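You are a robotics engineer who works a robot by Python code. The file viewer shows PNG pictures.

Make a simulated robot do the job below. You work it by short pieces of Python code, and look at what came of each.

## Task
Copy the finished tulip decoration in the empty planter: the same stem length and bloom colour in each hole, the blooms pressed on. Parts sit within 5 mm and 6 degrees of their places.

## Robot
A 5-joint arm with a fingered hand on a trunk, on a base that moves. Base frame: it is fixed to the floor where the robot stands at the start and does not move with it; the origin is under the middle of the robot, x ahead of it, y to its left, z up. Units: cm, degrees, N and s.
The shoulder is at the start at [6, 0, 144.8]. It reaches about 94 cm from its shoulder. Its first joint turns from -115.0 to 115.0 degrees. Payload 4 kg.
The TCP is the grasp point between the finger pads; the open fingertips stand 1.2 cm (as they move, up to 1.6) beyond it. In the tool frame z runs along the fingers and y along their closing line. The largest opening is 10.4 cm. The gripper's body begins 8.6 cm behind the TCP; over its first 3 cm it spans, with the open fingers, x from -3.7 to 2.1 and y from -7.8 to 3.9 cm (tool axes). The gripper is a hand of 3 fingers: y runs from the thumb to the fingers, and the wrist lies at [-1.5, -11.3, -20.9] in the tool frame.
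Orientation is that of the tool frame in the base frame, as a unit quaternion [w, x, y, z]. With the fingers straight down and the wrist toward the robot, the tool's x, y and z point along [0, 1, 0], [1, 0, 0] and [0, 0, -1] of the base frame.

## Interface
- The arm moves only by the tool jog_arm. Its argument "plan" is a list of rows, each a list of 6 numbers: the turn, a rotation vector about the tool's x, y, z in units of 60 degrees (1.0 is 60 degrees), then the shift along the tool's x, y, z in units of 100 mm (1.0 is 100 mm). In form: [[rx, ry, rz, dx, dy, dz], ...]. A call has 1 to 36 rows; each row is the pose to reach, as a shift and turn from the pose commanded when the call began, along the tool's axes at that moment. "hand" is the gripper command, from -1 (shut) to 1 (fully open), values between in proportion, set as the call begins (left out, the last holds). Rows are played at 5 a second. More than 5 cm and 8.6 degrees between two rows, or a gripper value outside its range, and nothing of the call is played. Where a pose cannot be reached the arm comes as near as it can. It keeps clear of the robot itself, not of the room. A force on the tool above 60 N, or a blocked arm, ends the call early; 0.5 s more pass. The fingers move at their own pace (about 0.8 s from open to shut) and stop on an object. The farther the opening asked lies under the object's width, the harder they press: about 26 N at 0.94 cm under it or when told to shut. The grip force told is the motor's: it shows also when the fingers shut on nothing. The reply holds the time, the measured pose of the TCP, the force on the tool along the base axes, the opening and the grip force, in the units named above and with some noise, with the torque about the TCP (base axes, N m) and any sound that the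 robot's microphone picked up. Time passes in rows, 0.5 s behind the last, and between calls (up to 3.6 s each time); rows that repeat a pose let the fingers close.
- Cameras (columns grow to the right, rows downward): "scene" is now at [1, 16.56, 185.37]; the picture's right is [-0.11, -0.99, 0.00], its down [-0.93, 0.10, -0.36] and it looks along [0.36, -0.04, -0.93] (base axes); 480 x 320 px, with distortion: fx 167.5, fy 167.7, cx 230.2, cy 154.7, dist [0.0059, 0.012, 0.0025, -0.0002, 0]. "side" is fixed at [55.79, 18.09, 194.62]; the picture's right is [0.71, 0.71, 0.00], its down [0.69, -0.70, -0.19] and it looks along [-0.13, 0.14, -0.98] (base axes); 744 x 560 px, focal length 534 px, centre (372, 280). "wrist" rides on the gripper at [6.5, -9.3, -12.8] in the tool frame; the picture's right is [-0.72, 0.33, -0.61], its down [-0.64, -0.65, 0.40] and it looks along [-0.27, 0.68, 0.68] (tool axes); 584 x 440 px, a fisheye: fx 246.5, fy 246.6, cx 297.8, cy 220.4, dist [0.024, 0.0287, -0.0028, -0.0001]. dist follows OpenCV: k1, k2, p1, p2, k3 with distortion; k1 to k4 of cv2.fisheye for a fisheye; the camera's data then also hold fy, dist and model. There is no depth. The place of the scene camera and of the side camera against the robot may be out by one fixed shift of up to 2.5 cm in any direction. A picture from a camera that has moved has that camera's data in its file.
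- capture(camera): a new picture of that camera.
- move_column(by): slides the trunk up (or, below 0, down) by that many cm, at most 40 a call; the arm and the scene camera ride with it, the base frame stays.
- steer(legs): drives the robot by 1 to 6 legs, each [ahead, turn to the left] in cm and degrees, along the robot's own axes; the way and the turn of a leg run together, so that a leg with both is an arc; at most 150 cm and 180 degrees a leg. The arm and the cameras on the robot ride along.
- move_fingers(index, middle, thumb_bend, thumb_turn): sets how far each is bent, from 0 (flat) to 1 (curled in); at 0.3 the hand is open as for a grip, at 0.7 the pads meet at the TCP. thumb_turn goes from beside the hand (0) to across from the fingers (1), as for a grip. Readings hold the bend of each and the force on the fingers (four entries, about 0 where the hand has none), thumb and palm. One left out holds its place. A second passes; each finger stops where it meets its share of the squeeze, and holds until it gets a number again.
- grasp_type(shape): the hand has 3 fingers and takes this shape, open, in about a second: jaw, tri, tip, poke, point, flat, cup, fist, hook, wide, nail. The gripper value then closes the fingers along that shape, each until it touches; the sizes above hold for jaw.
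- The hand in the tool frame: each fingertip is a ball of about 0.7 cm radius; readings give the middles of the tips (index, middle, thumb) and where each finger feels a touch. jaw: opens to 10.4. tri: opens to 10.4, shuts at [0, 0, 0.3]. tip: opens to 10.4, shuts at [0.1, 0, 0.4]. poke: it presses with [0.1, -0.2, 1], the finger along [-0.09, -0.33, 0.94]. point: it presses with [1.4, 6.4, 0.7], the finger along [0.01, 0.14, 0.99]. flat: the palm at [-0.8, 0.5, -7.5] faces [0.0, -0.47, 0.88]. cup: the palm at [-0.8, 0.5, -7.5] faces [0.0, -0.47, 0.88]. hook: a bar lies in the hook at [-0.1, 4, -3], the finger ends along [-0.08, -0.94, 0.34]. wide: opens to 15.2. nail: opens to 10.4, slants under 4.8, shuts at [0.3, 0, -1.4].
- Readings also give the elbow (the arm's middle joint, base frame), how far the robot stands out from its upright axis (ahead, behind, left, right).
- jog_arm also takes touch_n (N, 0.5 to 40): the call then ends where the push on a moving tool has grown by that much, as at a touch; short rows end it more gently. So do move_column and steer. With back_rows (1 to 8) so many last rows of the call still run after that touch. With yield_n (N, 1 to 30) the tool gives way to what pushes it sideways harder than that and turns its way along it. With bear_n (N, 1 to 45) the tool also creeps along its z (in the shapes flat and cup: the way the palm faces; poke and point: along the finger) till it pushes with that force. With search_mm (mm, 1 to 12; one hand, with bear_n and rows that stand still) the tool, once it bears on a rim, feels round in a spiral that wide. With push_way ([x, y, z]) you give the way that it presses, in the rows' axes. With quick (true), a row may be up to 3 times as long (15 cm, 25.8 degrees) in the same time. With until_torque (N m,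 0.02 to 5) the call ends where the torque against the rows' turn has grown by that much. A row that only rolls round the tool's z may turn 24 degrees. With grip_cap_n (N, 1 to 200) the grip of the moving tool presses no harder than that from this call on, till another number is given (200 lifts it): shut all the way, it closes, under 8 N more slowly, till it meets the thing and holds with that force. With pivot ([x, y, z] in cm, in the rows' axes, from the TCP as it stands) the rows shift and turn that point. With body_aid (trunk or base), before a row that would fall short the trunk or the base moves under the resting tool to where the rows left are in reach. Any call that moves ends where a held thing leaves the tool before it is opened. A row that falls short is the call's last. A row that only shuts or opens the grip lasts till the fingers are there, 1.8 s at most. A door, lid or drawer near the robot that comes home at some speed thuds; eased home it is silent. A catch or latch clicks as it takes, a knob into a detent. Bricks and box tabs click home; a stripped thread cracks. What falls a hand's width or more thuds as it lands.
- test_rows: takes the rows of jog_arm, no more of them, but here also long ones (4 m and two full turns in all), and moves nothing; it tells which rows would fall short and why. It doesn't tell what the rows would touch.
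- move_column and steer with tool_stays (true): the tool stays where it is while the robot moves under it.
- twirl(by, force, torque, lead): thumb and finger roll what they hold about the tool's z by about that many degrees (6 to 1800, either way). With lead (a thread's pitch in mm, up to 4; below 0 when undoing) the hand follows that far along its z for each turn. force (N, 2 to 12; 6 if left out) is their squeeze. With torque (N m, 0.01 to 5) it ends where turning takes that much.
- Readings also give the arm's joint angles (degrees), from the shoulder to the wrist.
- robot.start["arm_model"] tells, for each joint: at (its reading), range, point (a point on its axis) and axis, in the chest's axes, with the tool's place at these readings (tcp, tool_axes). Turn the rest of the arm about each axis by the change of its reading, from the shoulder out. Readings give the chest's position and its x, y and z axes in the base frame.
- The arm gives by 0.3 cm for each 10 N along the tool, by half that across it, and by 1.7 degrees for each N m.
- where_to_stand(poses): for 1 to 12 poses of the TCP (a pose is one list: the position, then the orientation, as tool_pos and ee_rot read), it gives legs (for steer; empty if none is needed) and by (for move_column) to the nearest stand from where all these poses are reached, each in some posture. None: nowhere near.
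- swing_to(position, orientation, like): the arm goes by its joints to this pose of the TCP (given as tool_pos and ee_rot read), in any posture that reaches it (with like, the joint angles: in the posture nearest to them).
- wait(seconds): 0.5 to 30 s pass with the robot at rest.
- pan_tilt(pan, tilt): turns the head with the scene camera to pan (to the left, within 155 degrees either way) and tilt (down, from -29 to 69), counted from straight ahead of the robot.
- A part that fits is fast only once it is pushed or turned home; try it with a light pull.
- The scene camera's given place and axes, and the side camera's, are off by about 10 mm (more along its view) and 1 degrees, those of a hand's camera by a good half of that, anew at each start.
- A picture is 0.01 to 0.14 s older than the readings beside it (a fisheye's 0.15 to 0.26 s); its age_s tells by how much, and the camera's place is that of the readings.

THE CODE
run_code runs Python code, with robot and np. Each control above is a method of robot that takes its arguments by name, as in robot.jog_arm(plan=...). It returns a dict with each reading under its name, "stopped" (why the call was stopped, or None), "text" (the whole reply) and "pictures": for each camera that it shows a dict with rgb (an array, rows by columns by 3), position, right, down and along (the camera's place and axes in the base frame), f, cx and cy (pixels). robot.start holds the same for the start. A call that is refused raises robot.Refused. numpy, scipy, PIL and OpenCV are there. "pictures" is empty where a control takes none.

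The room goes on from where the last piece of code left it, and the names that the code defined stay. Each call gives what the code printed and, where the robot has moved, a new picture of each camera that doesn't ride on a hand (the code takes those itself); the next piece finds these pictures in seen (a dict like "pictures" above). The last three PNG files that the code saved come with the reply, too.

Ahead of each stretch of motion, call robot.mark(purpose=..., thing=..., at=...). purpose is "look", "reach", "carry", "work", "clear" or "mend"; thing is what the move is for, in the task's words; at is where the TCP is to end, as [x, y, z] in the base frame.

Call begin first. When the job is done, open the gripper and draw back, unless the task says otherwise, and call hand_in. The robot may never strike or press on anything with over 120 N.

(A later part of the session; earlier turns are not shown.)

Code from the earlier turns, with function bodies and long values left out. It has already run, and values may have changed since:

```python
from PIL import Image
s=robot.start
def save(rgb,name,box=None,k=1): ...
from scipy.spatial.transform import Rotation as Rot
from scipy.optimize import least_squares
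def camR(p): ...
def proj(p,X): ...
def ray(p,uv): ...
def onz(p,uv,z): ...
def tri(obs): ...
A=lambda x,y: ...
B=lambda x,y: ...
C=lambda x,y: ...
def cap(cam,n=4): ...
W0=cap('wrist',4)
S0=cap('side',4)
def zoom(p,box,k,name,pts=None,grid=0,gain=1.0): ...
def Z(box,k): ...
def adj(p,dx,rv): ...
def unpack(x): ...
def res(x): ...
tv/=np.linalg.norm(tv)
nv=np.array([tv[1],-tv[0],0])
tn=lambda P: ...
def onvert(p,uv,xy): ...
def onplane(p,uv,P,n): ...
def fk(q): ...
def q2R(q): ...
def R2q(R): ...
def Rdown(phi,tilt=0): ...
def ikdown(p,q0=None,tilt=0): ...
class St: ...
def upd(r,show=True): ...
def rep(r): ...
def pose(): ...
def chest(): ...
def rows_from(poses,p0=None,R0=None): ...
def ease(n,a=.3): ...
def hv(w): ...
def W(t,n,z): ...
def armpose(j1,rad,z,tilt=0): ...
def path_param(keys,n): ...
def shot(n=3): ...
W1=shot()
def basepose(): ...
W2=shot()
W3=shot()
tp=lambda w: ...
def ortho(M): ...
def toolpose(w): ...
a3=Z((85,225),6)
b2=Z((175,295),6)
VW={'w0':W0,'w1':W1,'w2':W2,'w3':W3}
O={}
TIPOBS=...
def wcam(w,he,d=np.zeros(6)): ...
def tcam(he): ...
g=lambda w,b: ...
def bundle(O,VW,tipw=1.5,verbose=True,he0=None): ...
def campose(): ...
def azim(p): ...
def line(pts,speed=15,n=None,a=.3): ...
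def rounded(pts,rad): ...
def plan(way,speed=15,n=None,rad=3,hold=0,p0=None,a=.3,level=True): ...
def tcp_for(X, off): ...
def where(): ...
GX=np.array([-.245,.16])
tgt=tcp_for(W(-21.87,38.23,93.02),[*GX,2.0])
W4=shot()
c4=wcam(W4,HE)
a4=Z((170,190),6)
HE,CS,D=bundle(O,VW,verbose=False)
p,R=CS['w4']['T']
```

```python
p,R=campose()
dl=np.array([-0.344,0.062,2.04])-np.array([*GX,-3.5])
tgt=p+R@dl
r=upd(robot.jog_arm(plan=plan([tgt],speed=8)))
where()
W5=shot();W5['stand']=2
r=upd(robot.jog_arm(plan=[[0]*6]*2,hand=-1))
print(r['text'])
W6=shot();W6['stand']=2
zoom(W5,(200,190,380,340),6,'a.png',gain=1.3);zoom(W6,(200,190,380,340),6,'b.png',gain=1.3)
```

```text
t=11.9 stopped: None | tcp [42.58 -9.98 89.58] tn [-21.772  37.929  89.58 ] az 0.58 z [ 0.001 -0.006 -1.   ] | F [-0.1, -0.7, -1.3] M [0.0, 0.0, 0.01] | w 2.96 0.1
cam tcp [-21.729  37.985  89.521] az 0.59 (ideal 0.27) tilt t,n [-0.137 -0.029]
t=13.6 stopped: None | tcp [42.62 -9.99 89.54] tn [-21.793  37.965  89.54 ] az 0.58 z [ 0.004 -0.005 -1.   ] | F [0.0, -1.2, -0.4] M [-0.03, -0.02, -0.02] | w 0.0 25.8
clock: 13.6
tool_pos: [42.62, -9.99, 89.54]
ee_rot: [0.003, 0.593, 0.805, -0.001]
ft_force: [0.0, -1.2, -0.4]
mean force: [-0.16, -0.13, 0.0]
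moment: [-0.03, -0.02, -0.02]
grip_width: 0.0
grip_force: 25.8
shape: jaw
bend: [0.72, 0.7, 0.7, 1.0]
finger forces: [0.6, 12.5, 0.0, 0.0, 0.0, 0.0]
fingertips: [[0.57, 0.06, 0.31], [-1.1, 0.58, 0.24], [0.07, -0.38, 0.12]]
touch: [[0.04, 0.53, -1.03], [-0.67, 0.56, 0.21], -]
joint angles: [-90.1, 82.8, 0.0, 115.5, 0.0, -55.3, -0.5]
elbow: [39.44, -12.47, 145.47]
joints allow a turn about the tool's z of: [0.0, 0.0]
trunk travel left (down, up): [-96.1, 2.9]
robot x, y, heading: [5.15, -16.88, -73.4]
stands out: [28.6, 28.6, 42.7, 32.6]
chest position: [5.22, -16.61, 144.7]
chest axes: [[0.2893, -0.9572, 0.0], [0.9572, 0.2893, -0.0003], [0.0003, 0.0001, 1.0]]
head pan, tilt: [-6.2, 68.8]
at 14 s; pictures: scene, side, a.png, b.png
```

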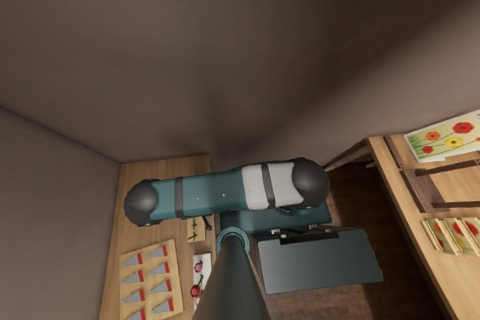

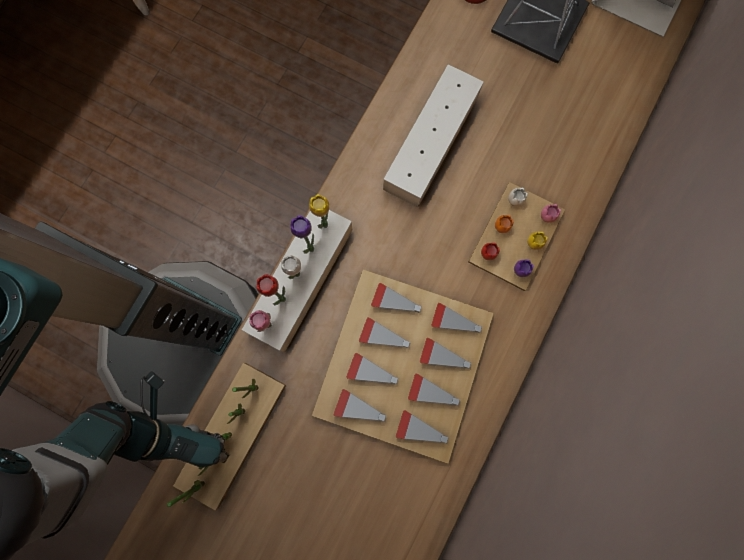

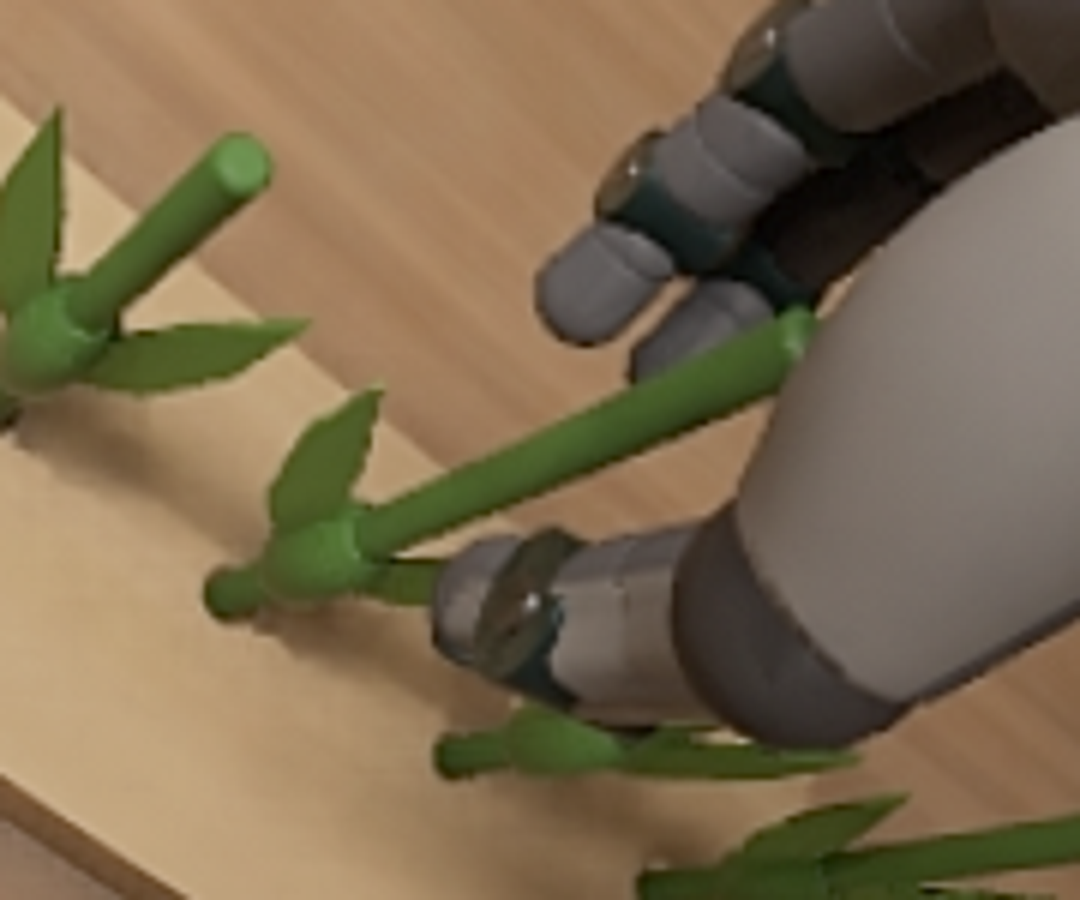

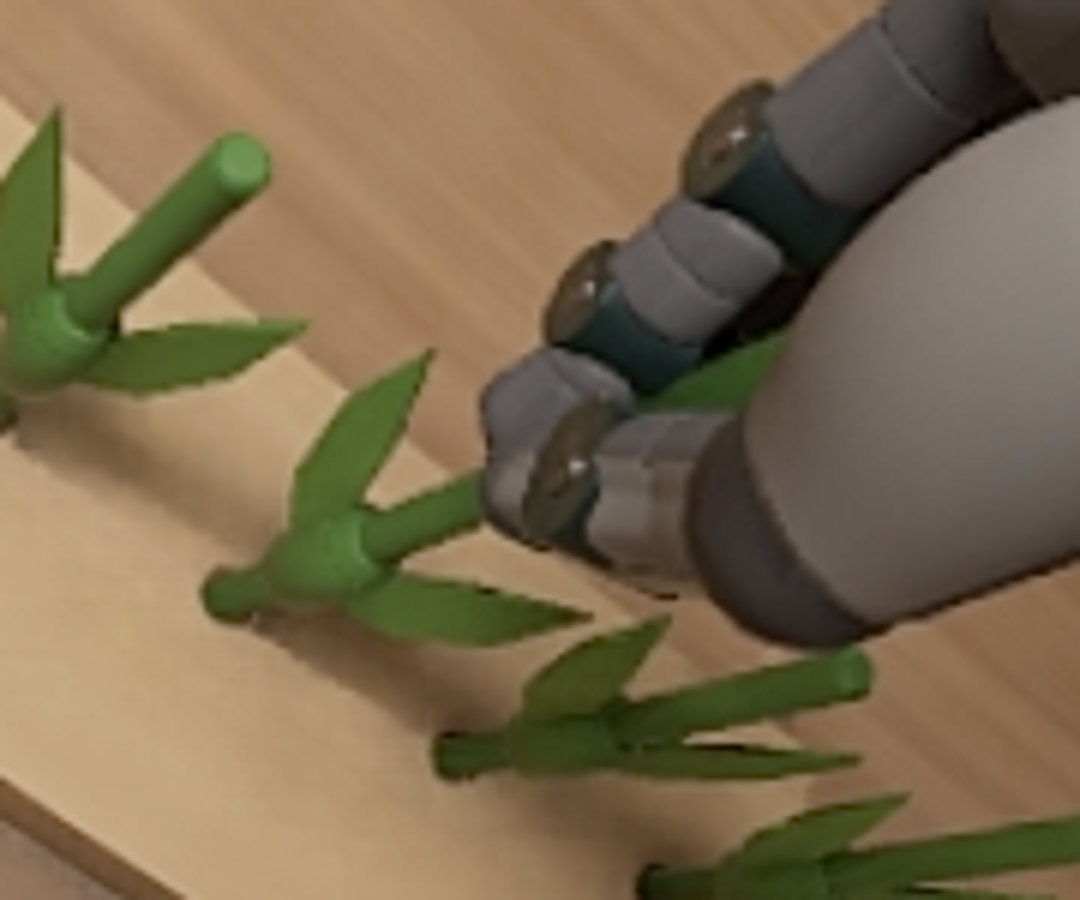

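```python
from PIL import ImageDraw
def zoom(p,box,k,name,pts=None,gain=1.0,circ=None,lines=None):
    rgb=np.clip((p['rgb']/255.)**(1/gain)*255,0,255).astype(np.uint8)
    im=Image.fromarray(rgb).crop(box);im=im.resize((int(im.width*k),int(im.height*k)),Image.BICUBIC)
    d=ImageDraw.Draw(im)
    f=lambda u,v:(int(round((u-box[0]+.5)*k-.5)),int(round((v-box[1]+.5)*k-.5)))
    if pts is not None:
        for u,v in pts:
            x,y=f(u,v);d.line([(x-5,y),(x+5,y)],fill=(255,0,255),width=1);d.line([(x,y-5),(x,y+5)],fill=(255,0,255),width=1)
    for L in (lines or []):
        d.line([f(*q) for q in L],fill=(0,255,255),width=1)
    if name: im.save(name)
    return im
def ball(c,P,r):
    P=np.array(P,float);d=P-c['position'];d/=np.linalg.norm(d);a=np.cross(d,[0,0,1.]);a/=np.linalg.norm(a);b=np.cross(d,a)
    return proj(c,[P+r*(a*np.cos(t)+b*np.sin(t)) for t in np.linspace(0,2*np.pi,40)])
def rod(c,P,Q,r):
    P=np.array(P,float);Q=np.array(Q,float);a=np.cross(Q-P,P-c['position']);a/=np.linalg.norm(a)
    return [proj(c,[P+(Q-P)*u+sg*r*a for u in np.linspace(0,1,15)]) for sg in(1,-1)]
TC=tcam(HE)
for w,nm in((W5,'a.png'),(W6,'b.png')):
    zoom(w,(225,215,355,310),10,nm,gain=1.3,lines=[ball(TC,t,.65) for t in w['tips']]+rod(TC,[*GX,-3.5],[*GX,10.5],.4),pts=proj(TC,[[*GX,-3.5],[*GX,10.5]]))
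print(tn(W5['position']),tn(W6['position']))
```

```text
[-15.344  28.695 102.41 ] [-15.362  28.721 102.36 ]
at 14 s; pictures: a.png, b.png
```

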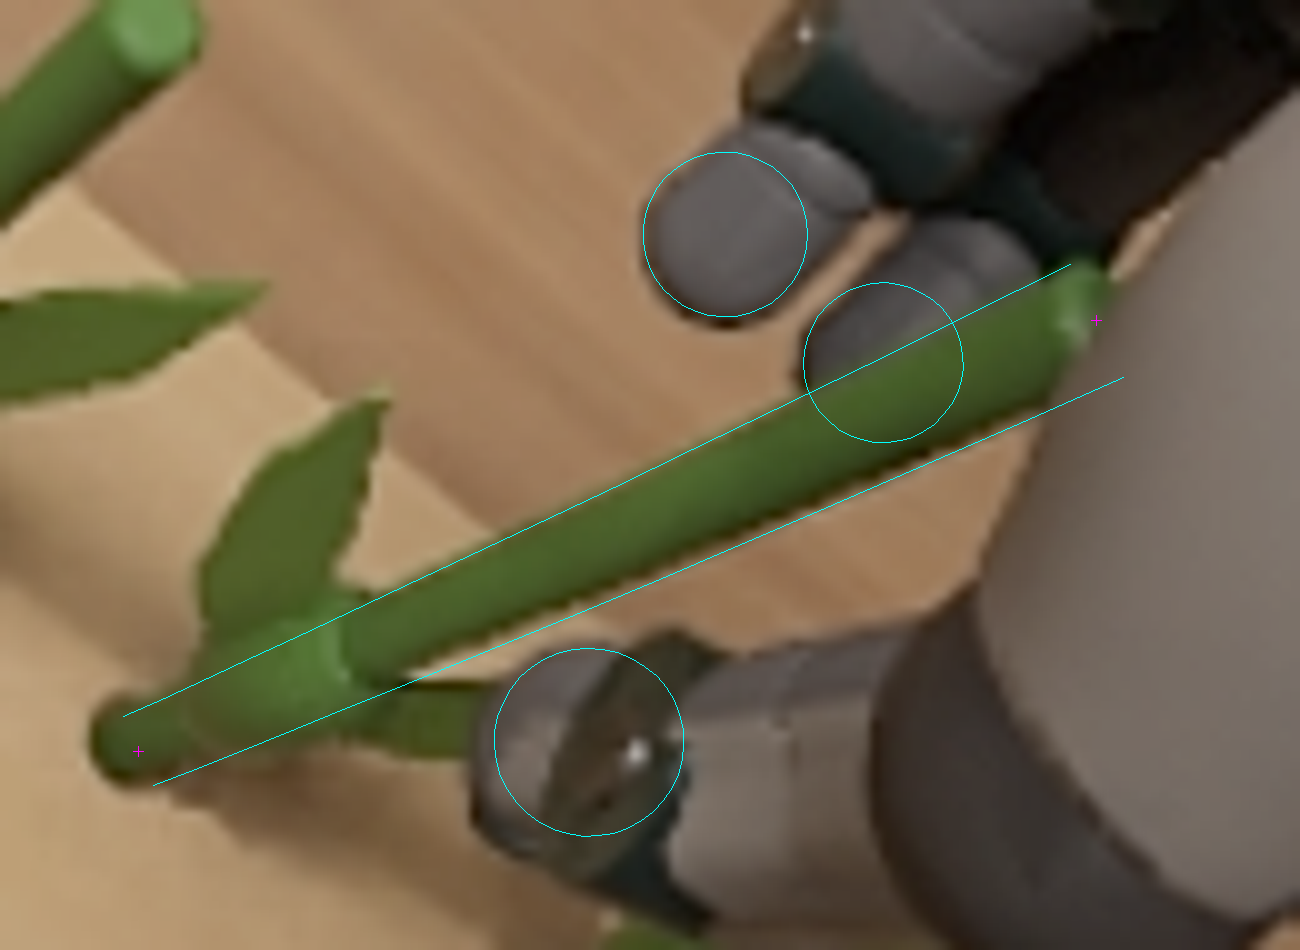

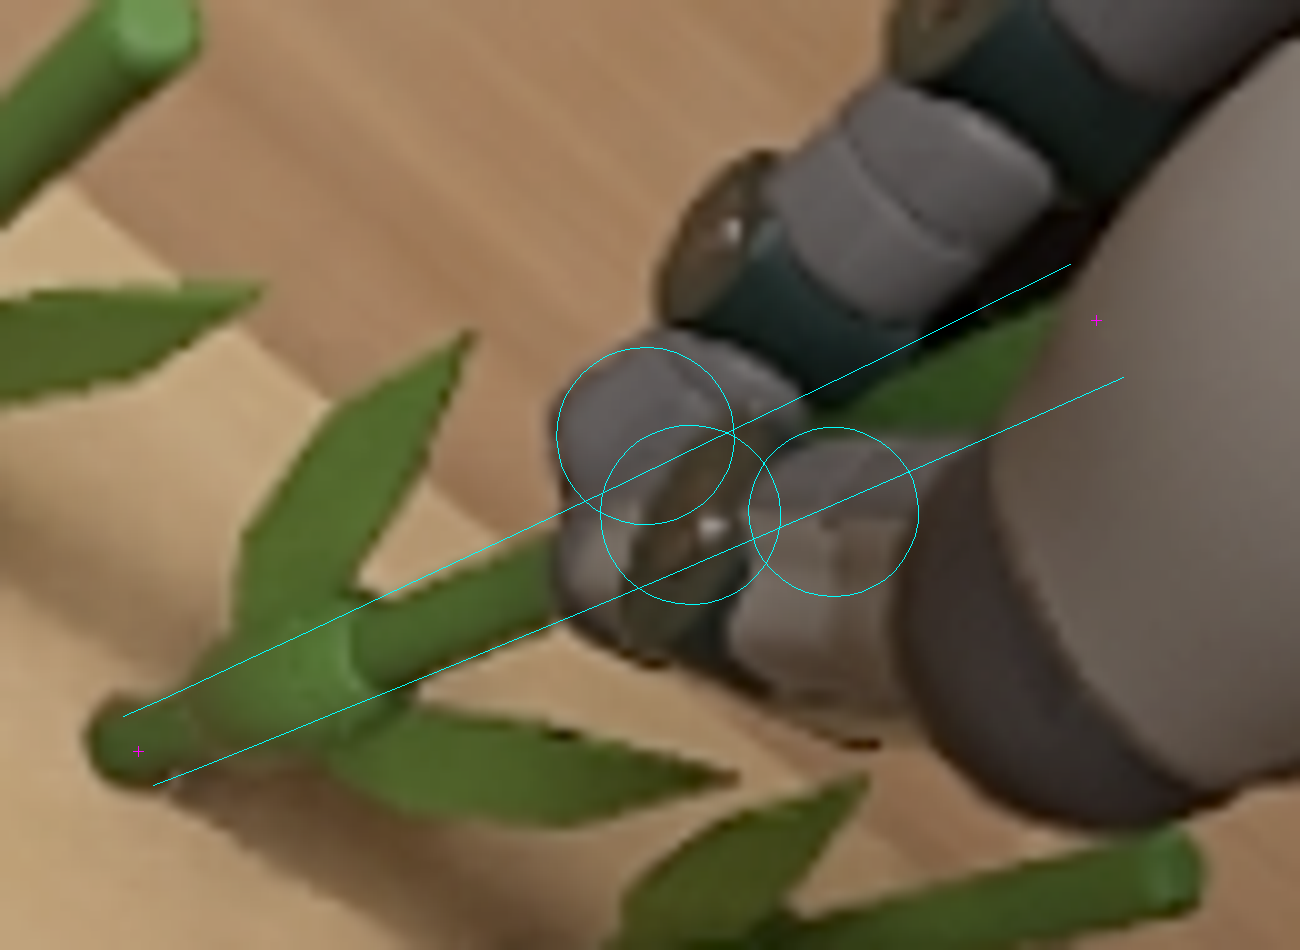

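```python
r=upd(robot.wait(seconds=.5))
print({k:r[k] for k in r if k in('bend','finger forces','fingertips','touch','mean force')})
W7=shot();zoom(W7,(225,215,355,310),10,'a.png',gain=1.3,lines=[ball(TC,t,.65) for t in W7['tips']])
S1=cap('side');zoom(S1,(160,400,260,490),10,'b.png',gain=1.5)
```

```text
t=14.1 stopped: None | tcp [ 42.59 -10.1   89.42] tn [-21.89   37.905  89.42 ] az 0.58 z [ 0.001 -0.006 -1.   ] | F [1.2, -0.3, 0.1] M [-0.09, -0.02, 0.02] | w 0.0 19.7
{'mean force': [-0.15, -0.3, 0.09], 'bend': [0.72, 0.72, 0.71, 1.0], 'finger forces': [4.8, 0.3, 0.0, 0.1, 0.0, 0.1], 'fingertips': [[0.44, -0.17, 0.17], [-1.1, 0.26, 0.2], [-0.25, -0.02, -0.06]], 'touch': [[0.0, 1.08, -1.88], None, None]}
at 14 s; pictures: scene, side, a.png, b.png
```

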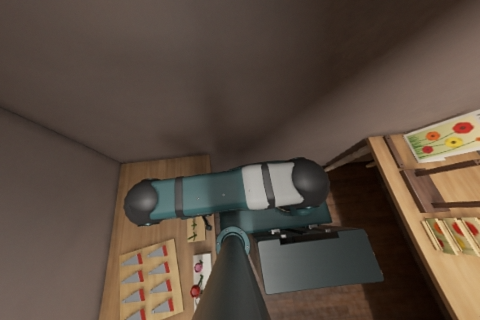

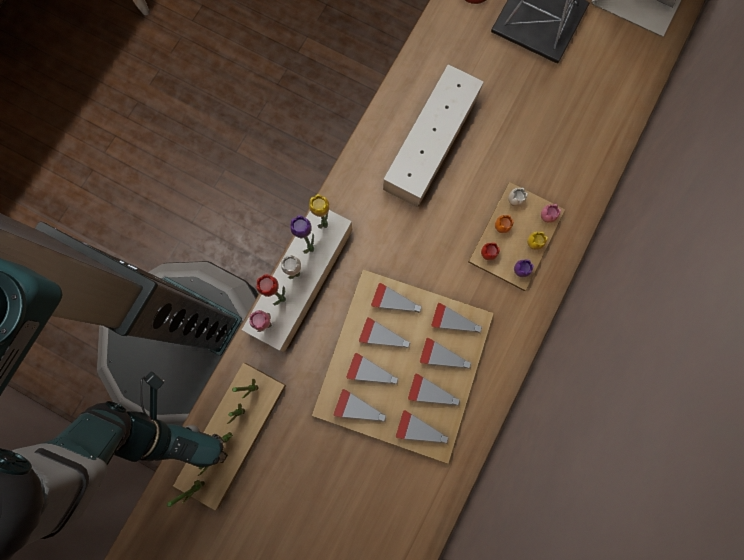

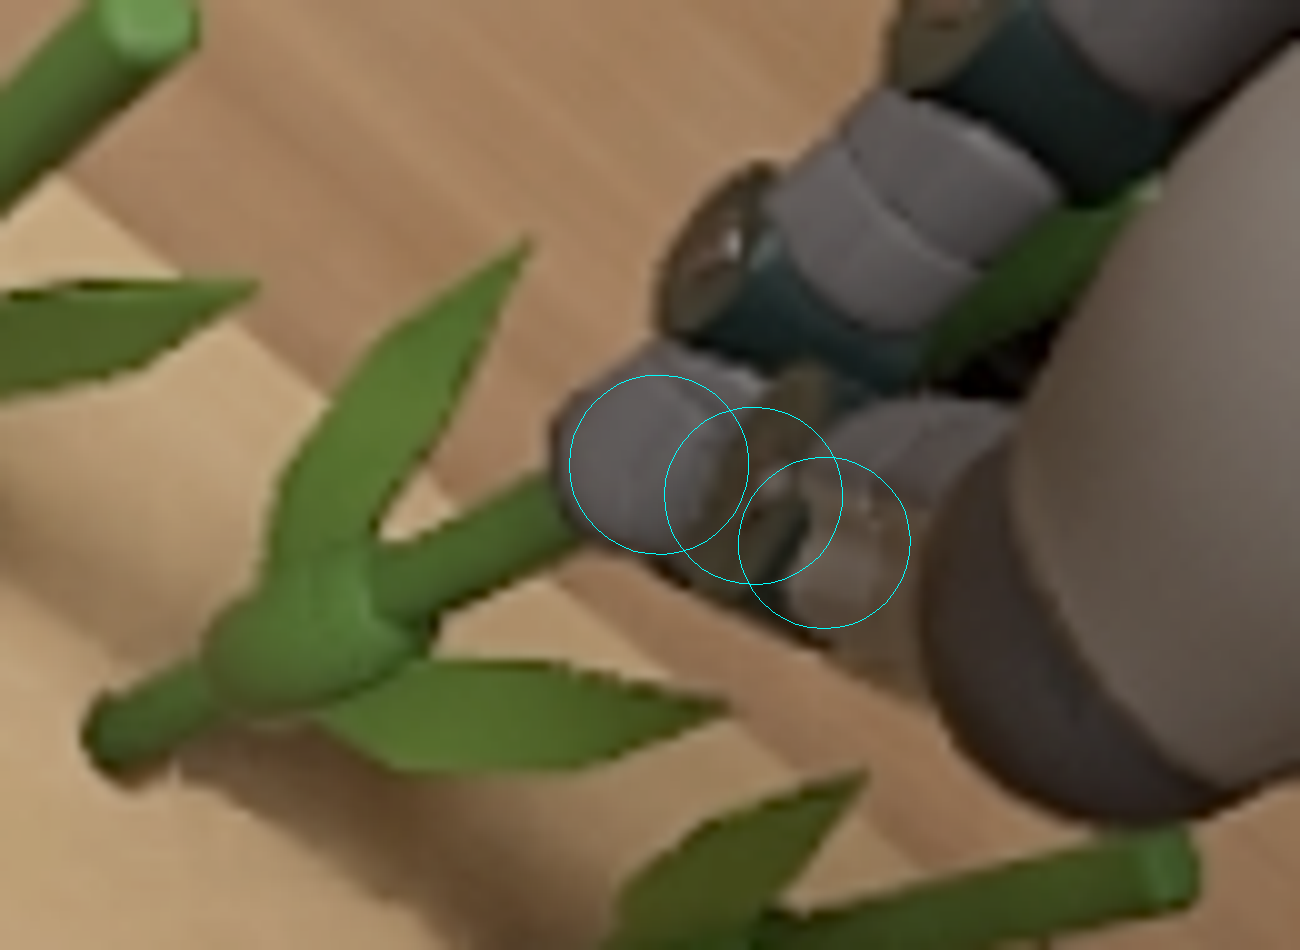

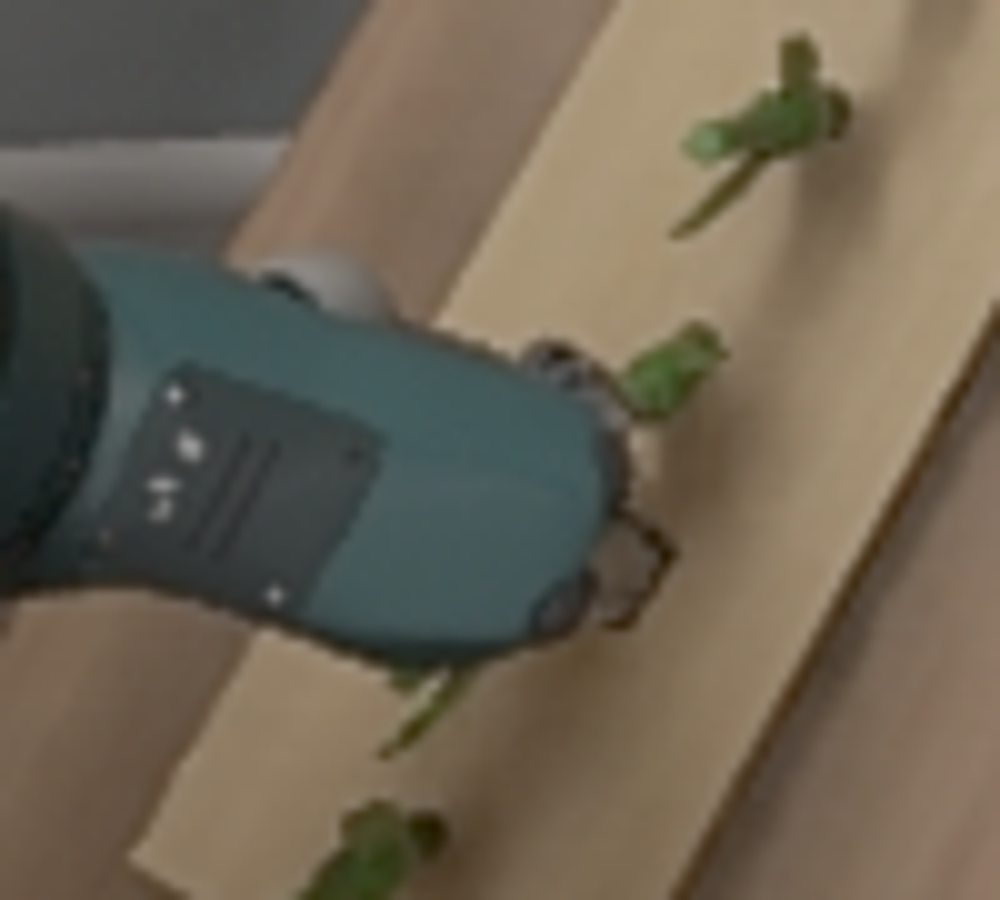

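```python
robot.mark(purpose='mend',thing='medium stem',at=[float(v) for v in W(-21.8,37.4,89.3)])
r=upd(robot.jog_arm(plan=[[0,0,0,0,-.03,.01],[0,0,0,0,-.06,.02]]))
fr=lambda r:print({k:r[k] for k in r if k in('shape','bend','finger forces','fingertips','touch','mean force','sound')})
fr(r)
r=upd(robot.move_fingers(index=.55,thumb_bend=.55));fr(r)
W8=shot();zoom(W8,(215,195,365,320),9,'a.png',gain=1.3,lines=[ball(TC,t,.65) for t in W8['tips']])
```

```text
t=14.8 stopped: None | tcp [ 42.08 -10.19  89.26] tn [-21.83  37.39  89.26] az 0.58 z [ 0.004 -0.005 -1.   ] | F [0.0, -0.4, 0.2] M [-0.04, -0.01, 0.02] | w 0.0 21.5
{'shape': 'jaw', 'bend': [0.72, 0.72, 0.72, 1.0], 'finger forces': [1.4, 0.6, 0.0, 0.1, 0.0, 0.0], 'fingertips': [[0.56, -0.28, 0.23], [-1.02, 0.07, 0.23], [-0.06, 0.08, -0.03]], 'touch': [[0.26, 1.38, -3.65], [-0.33, 1.39, -0.72], None]}
t=16.2 stopped: None | tcp [ 41.99 -10.14  89.37] tn [-21.756  37.318  89.37 ] az 0.58 z [ 0.002 -0.004 -1.   ] | F [0.4, -0.3, -0.4] M [-0.02, -0.01, 0.02] | w 4.74 0.1
{'mean force': [-0.43, 0.35, 0.12], 'shape': 'fingers', 'bend': [0.47, 0.74, 0.58, 1.0], 'finger forces': [0.1, 0.0, 0.0, 0.0, 0.0, 0.0], 'fingertips': [[1.22, 3.34, 0.76], [-0.99, -0.38, -0.12], [-0.34, -2.72, 0.24]]}
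at 16 s; pictures: scene, side, a.png
```

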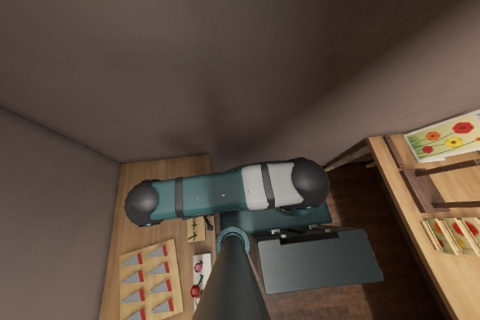

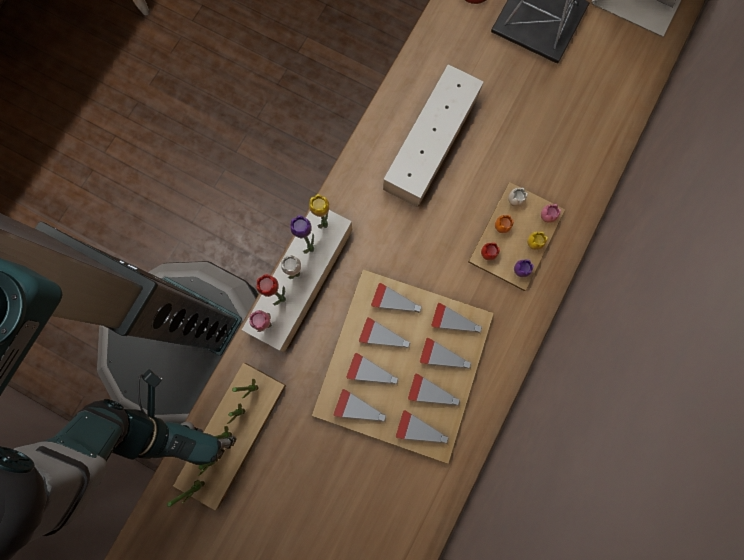

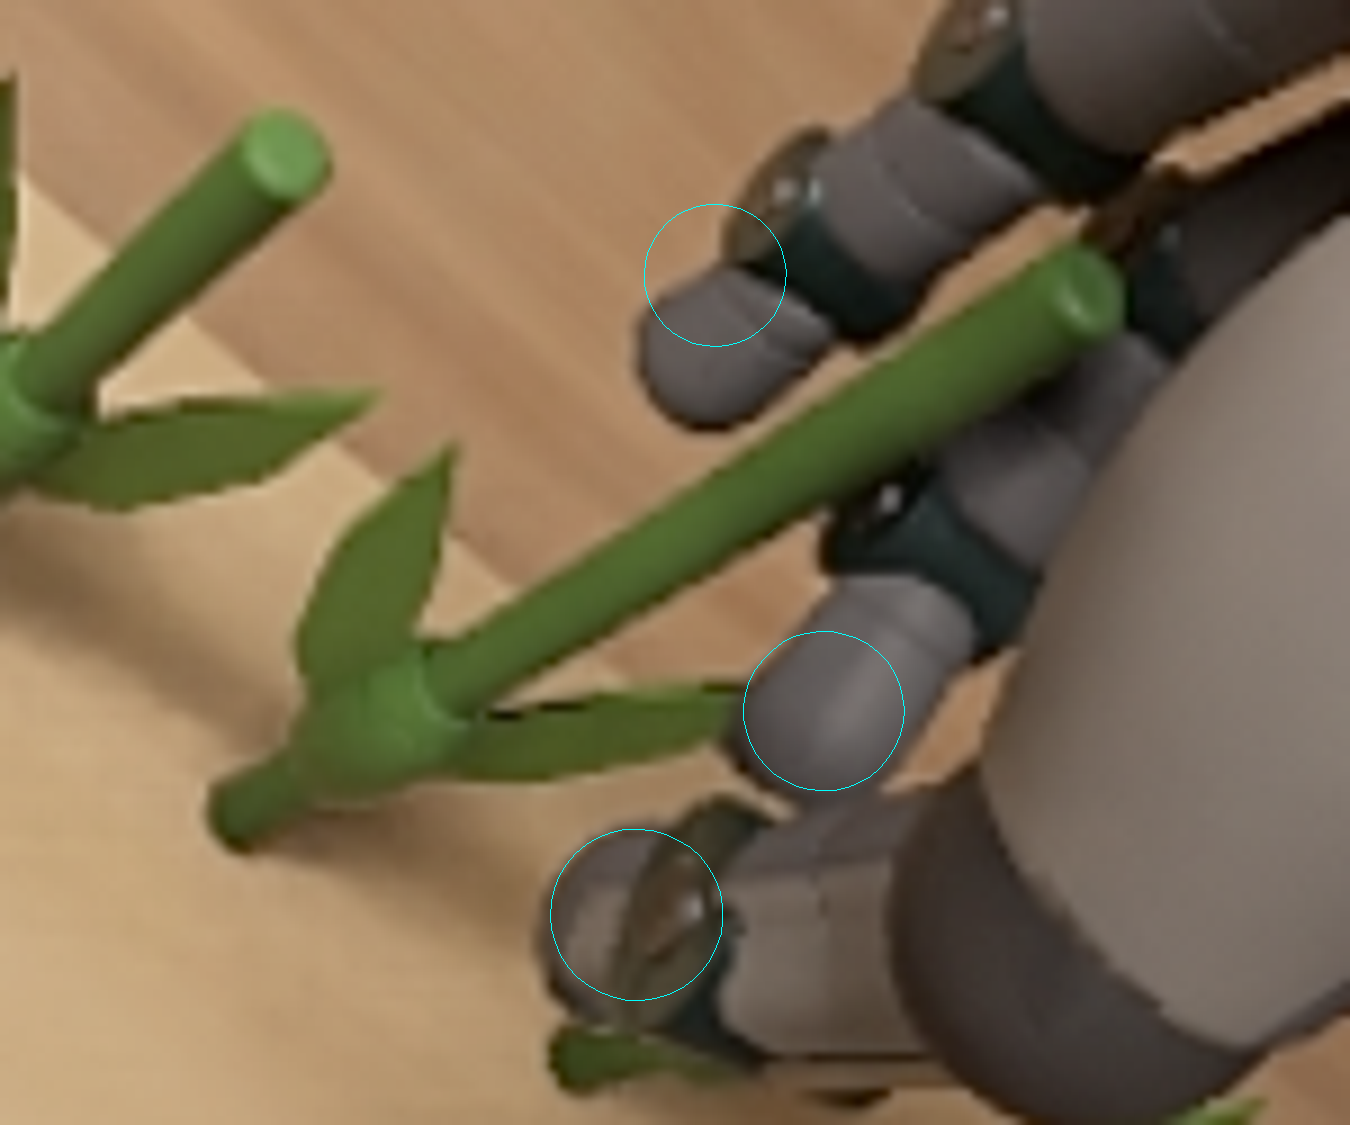

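```python
p,R=campose()
r=upd(robot.jog_arm(plan=plan([p+W(.0,0,6.0)],speed=9)));fr(r)
r=upd(robot.grasp_type(shape='tip'));fr(r)
where()
W9=shot();W9['stand']=2;zoom(W9,(170,150,410,380),5,'a.png',gain=1.3,lines=[ball(TC,t,.65) for t in W9['tips']])
```

```text
t=17.6 stopped: None | tcp [ 41.85 -10.03  95.36] tn [-21.61   37.216  95.36 ] az 0.58 z [-0.001 -0.004 -1.   ] | F [-0.8, 0.9, -0.3] M [0.01, 0.02, -0.01] | w 3.88 0.0
{'shape': 'fingers', 'bend': [0.55, 0.74, 0.58, 1.0], 'finger forces': [0.0, 0.1, 0.0, 0.1, 0.0, 0.1], 'fingertips': [[0.6, 2.52, 0.44], [-0.99, -0.38, -0.12], [-0.34, -2.72, 0.24]]}
t=18.5 stopped: None | tcp [ 41.87 -10.03  95.33] tn [-21.616  37.235  95.33 ] az 0.58 z [ 0.002 -0.004 -1.   ] | F [0.4, -1.1, 0.6] M [-0.03, -0.03, -0.01] | w 9.89 0.1
{'shape': 'tip', 'bend': [0.31, 0.92, 0.34, 0.97], 'finger forces': [0.1, 0.1, 0.1, 0.1, 0.1, 0.0], 'fingertips': [[0.08, 5.78, 0.23], [-0.89, -0.5, -4.48], [0.0, -5.76, 0.2]]}
cam tcp [-21.567  37.477  95.168] az 0.65 (ideal 0.51) tilt t,n [-0.179 -0.071]
at 19 s; pictures: scene, side, a.png
```

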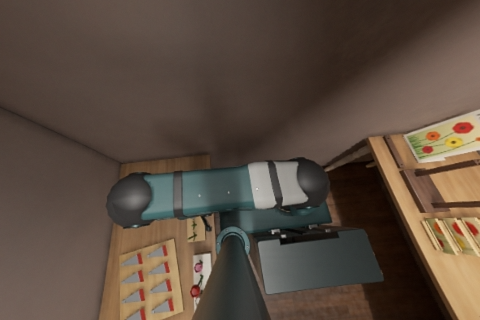

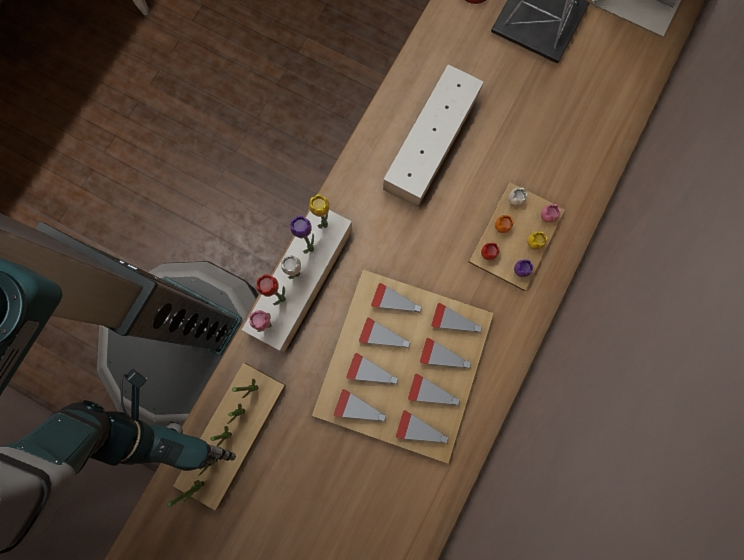

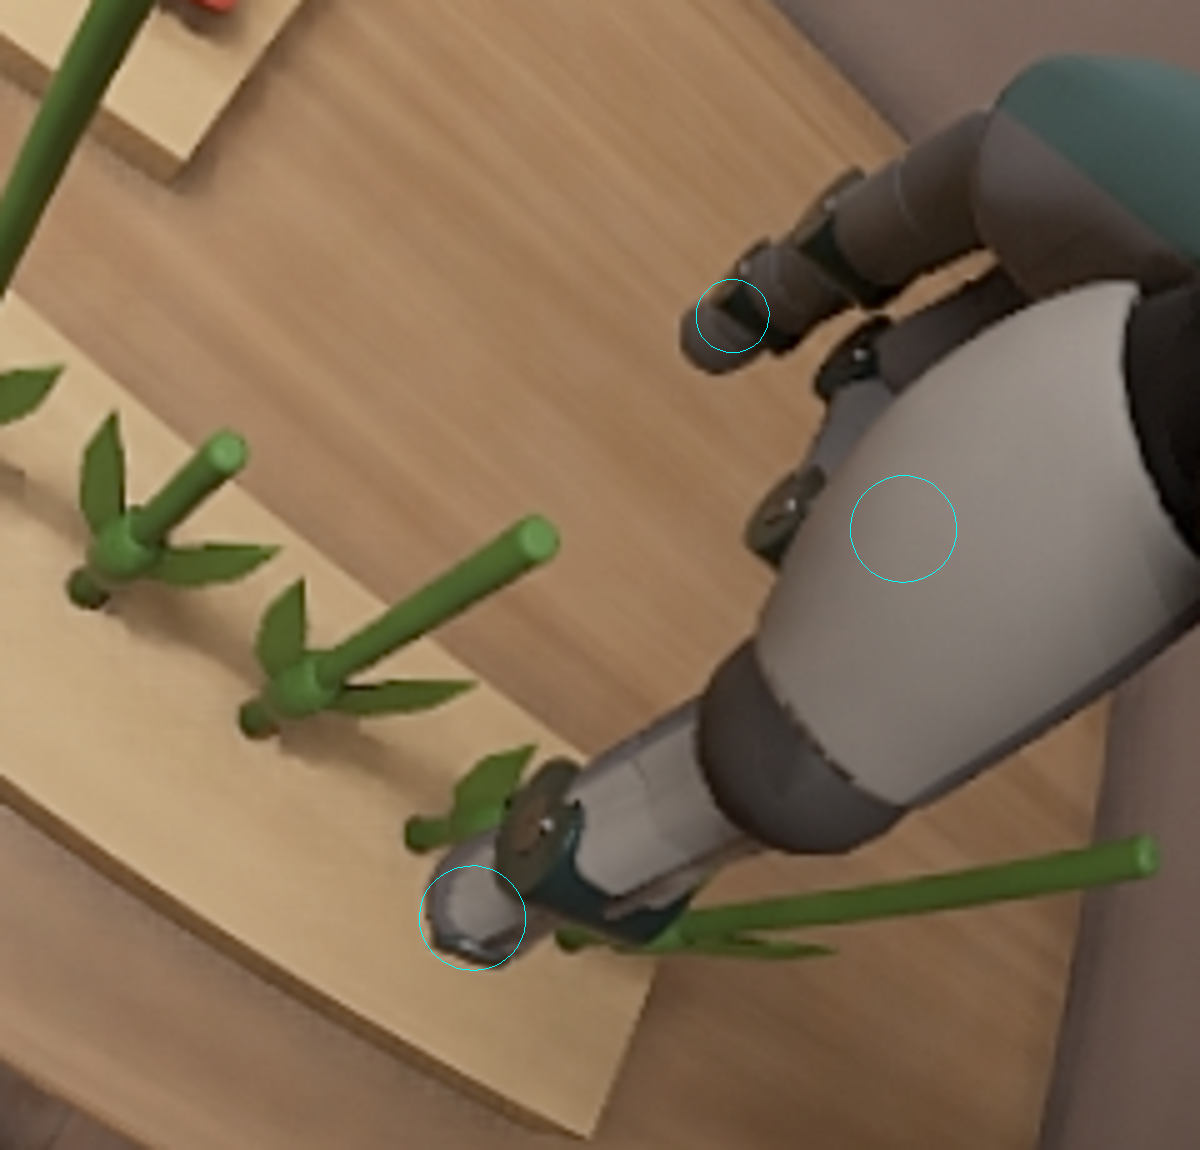

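```python
def locate(w,obs,sp=.15,sr=.15,show=True):
    X=np.array([o[0] for o in obs]);UV=np.array([o[1] for o in obs])
    f=lambda d:np.r_[((proj(wcam(w,HE,d),X)-UV)/.3).ravel(),d[:3]/sp,d[3:]/np.radians(sr)]
    o=least_squares(f,np.zeros(6),x_scale='jac');c=wcam(w,HE,o.x)
    if show: print('shift',tn(o.x[:3]),'rot',np.degrees(o.x[3:]),'res',np.round(proj(c,X)-UV,1).tolist())
    return c
def intool(c,X): p,R=c['T'];return R.T@(np.array(X)-p)
W9=shot();W9['stand']=2
a9=Z((170,150),5)
c9=locate(W9,[(D['s2'],a9(226,452)),(D['s5'],a9(1145,856)),(D['rFR'],a9(590,1136)),(D['b2'],a9(87,588)),(D['b3'],a9(257,718)),(D['b4'],a9(424,834))])
X=onz(c9,a9(537,539),93.0);print(tn(X),intool(c9,X))
S2=cap('side');Sc=CS['s'];Sc=dict(Sc,rgb=S2['rgb'])
zoom(Sc,(190,410,250,470),14,'b.png',gain=1.3,pts=proj(Sc,[X,D['s3']]))
zoom(W9,(195,225,315,315),10,'a.png',pts=[a9(537,539),a9(226,452)])
```

```text
shift [-0.215  0.12   0.073] rot [-0.038  0.173 -0.129] res [[0.4, -0.2], [-0.2, -0.1], [0.3, 0.3], [-0.1, -0.2], [0.0, 0.3], [-0.4, 0.0]]
[-21.09  38.38  93.  ] [0.692 0.799 2.236]
at 19 s; pictures: b.png, a.png
```

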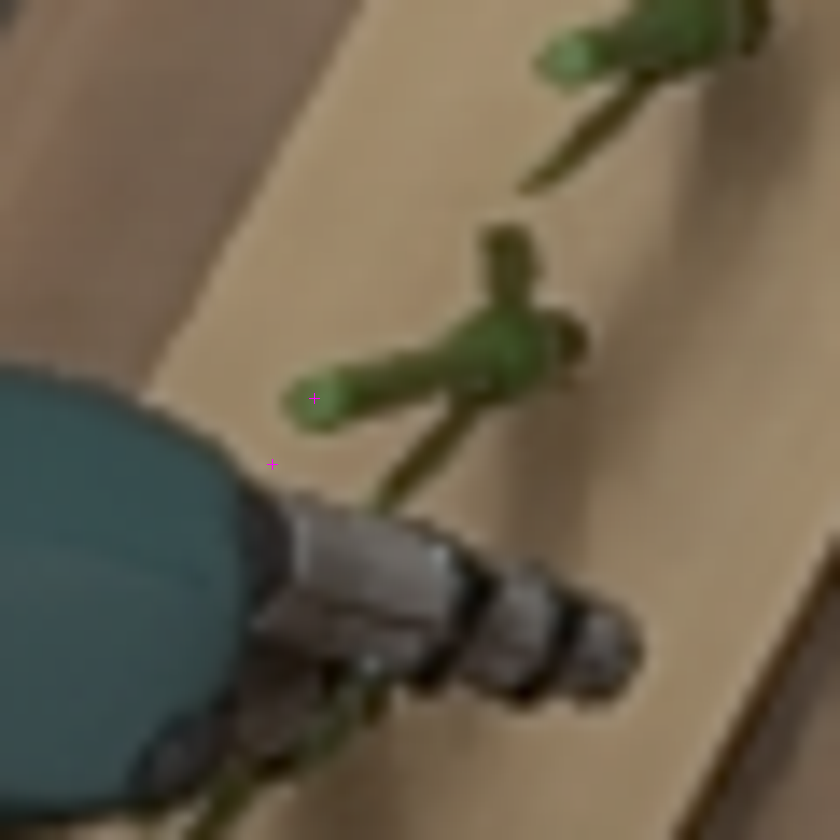

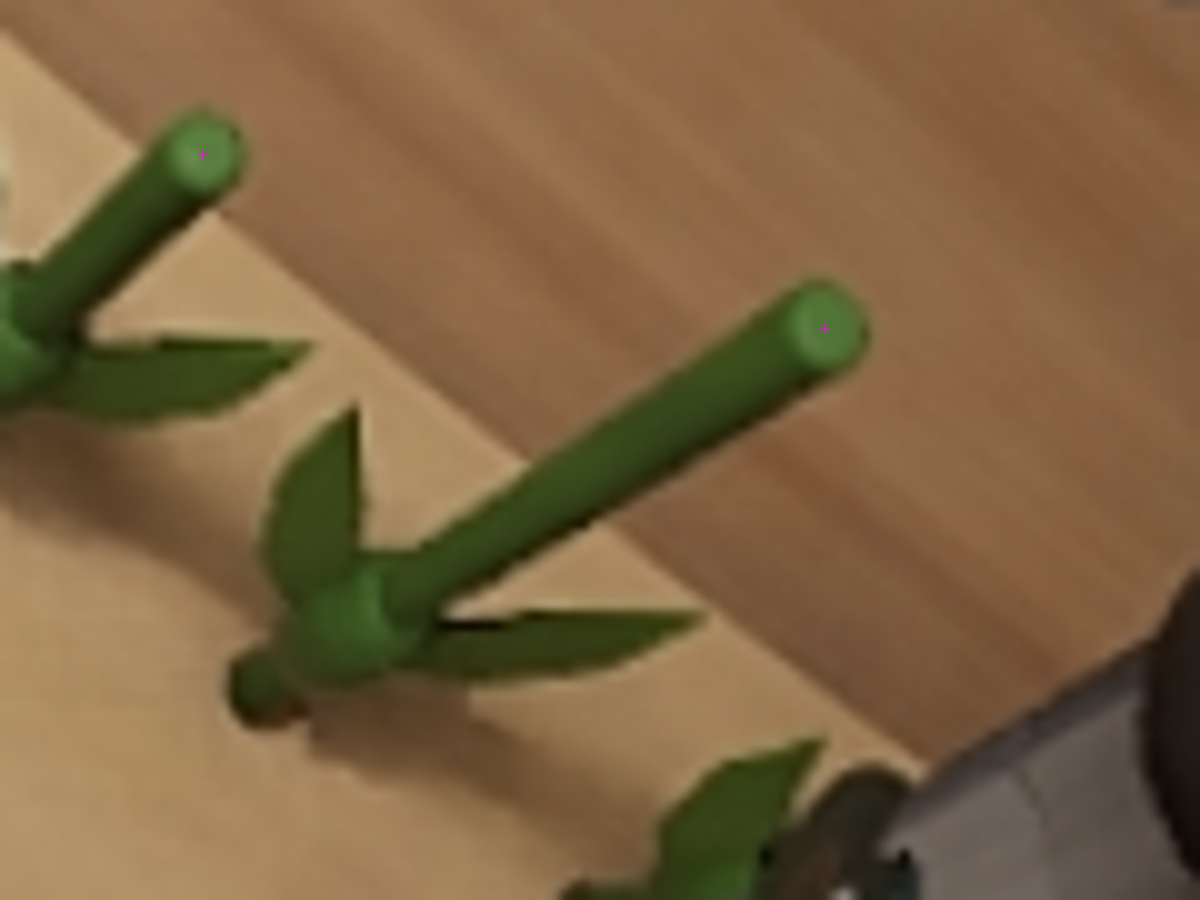

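```python
for uv in [a9(787,512),a9(850,358)]: print('middle joints',onplane(TC,uv,np.array([-.2,0,0]),np.array([1.,0,0])))
p,R=campose()
top=intool(c9,X)
tgt=p+R@(top-np.array([.15,0,-1.2]))
mid=tgt+np.array([0,0,2.6])
robot.mark(purpose='reach',thing='medium stem',at=[float(v) for v in tgt])
r=upd(robot.jog_arm(plan=plan([mid,tgt],n=6,rad=1),hand=hv(2.0)));fr(r)
where()
```

```text
middle joints [-0.2   -0.123 -2.982]
middle joints [-0.2    2.737 -3.277]
t=20.2 stopped: None | tcp [42.6  -9.39 91.91] tn [-21.212  38.118  91.91 ] az 1.06 z [ 0.003  0.    -1.   ] | F [-0.8, 0.4, -0.5] M [0.0, 0.0, 0.03] | w 2.02 0.2
{'shape': 'tip', 'bend': [0.63, 0.93, 0.62, 1.0], 'finger forces': [0.1, 0.0, 0.0, 0.0, 0.0, 0.0], 'fingertips': [[-0.05, 1.49, 0.41], [-0.77, -0.36, -4.64], [-0.04, -1.65, 0.36]]}
cam tcp [-21.243  38.128  91.694] az 1.12 (ideal 1.01) tilt t,n [0.058 0.063]
at 20 s; pictures: scene, side
```

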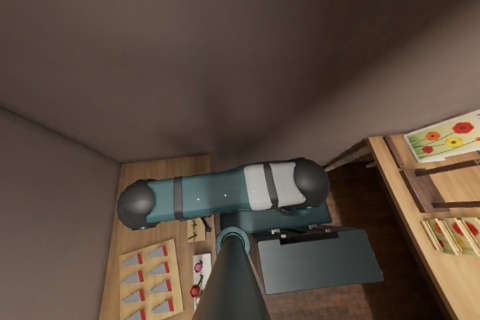

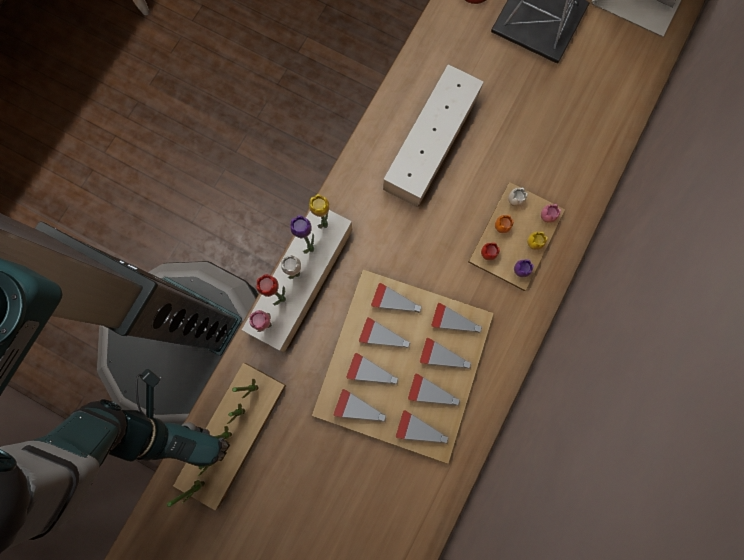

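```python
W10=shot();W10['stand']=2
zoom(W10,(225,215,355,310),10,'a.png',gain=1.3,lines=[ball(TC,t,.65) for t in W10['tips']]+rod(TC,[.15,0,-1.2],[-.75,0,12.8],.35),pts=proj(TC,[[.15,0,-1.2],[-.75,0,12.8]]))
```

```text
at 20 s; pictures: a.png
```

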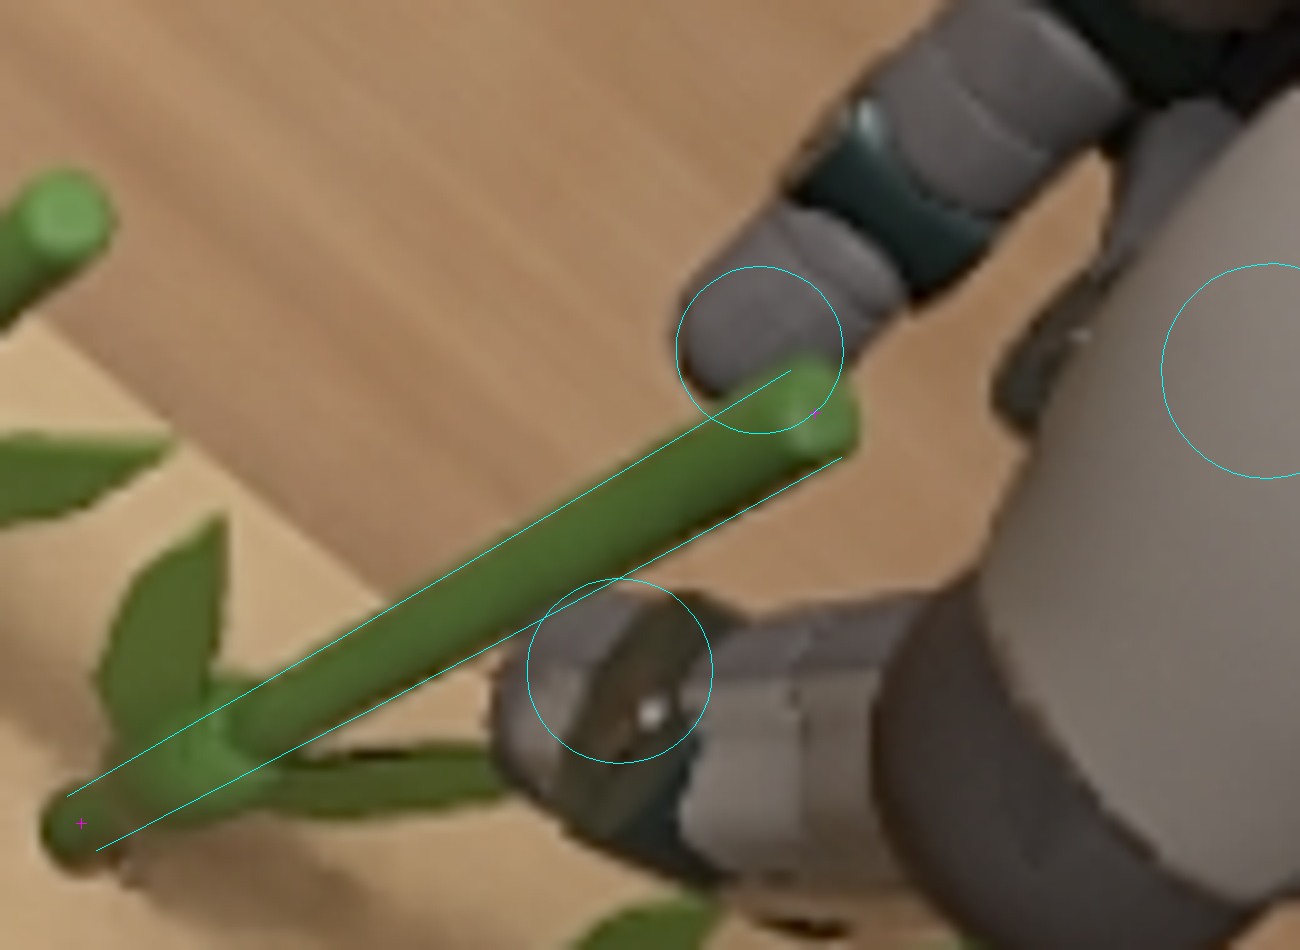

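```python
r=upd(robot.jog_arm(plan=[[0,0,0,.01,0,.02]]*4,hand=-1,grip_cap_n=7));fr(r)
W11=shot();W11['stand']=2
zoom(W11,(225,215,355,310),10,'a.png',gain=1.3,lines=[ball(TC,t,.65) for t in W11['tips']])
```

```text
t=21.5 stopped: None | tcp [42.59 -9.28 91.6 ] tn [-21.104  38.14   91.6  ] az 1.06 z [ 0.002  0.003 -1.   ] | F [-0.7, 1.2, -0.1] M [0.02, -0.02, 0.0] | w 0.0 7.3
{'mean force': [0.14, -0.1, -0.02], 'shape': 'tip', 'bend': [0.7, 0.94, 0.7, 1.0], 'finger forces': [0.1, 0.0, 0.0, 0.0, 0.0, 0.1], 'fingertips': [[0.19, 0.3, 0.34], [-0.89, -0.41, -4.89], [0.0, -0.7, 0.23]]}
at 22 s; pictures: scene, side, a.png
```

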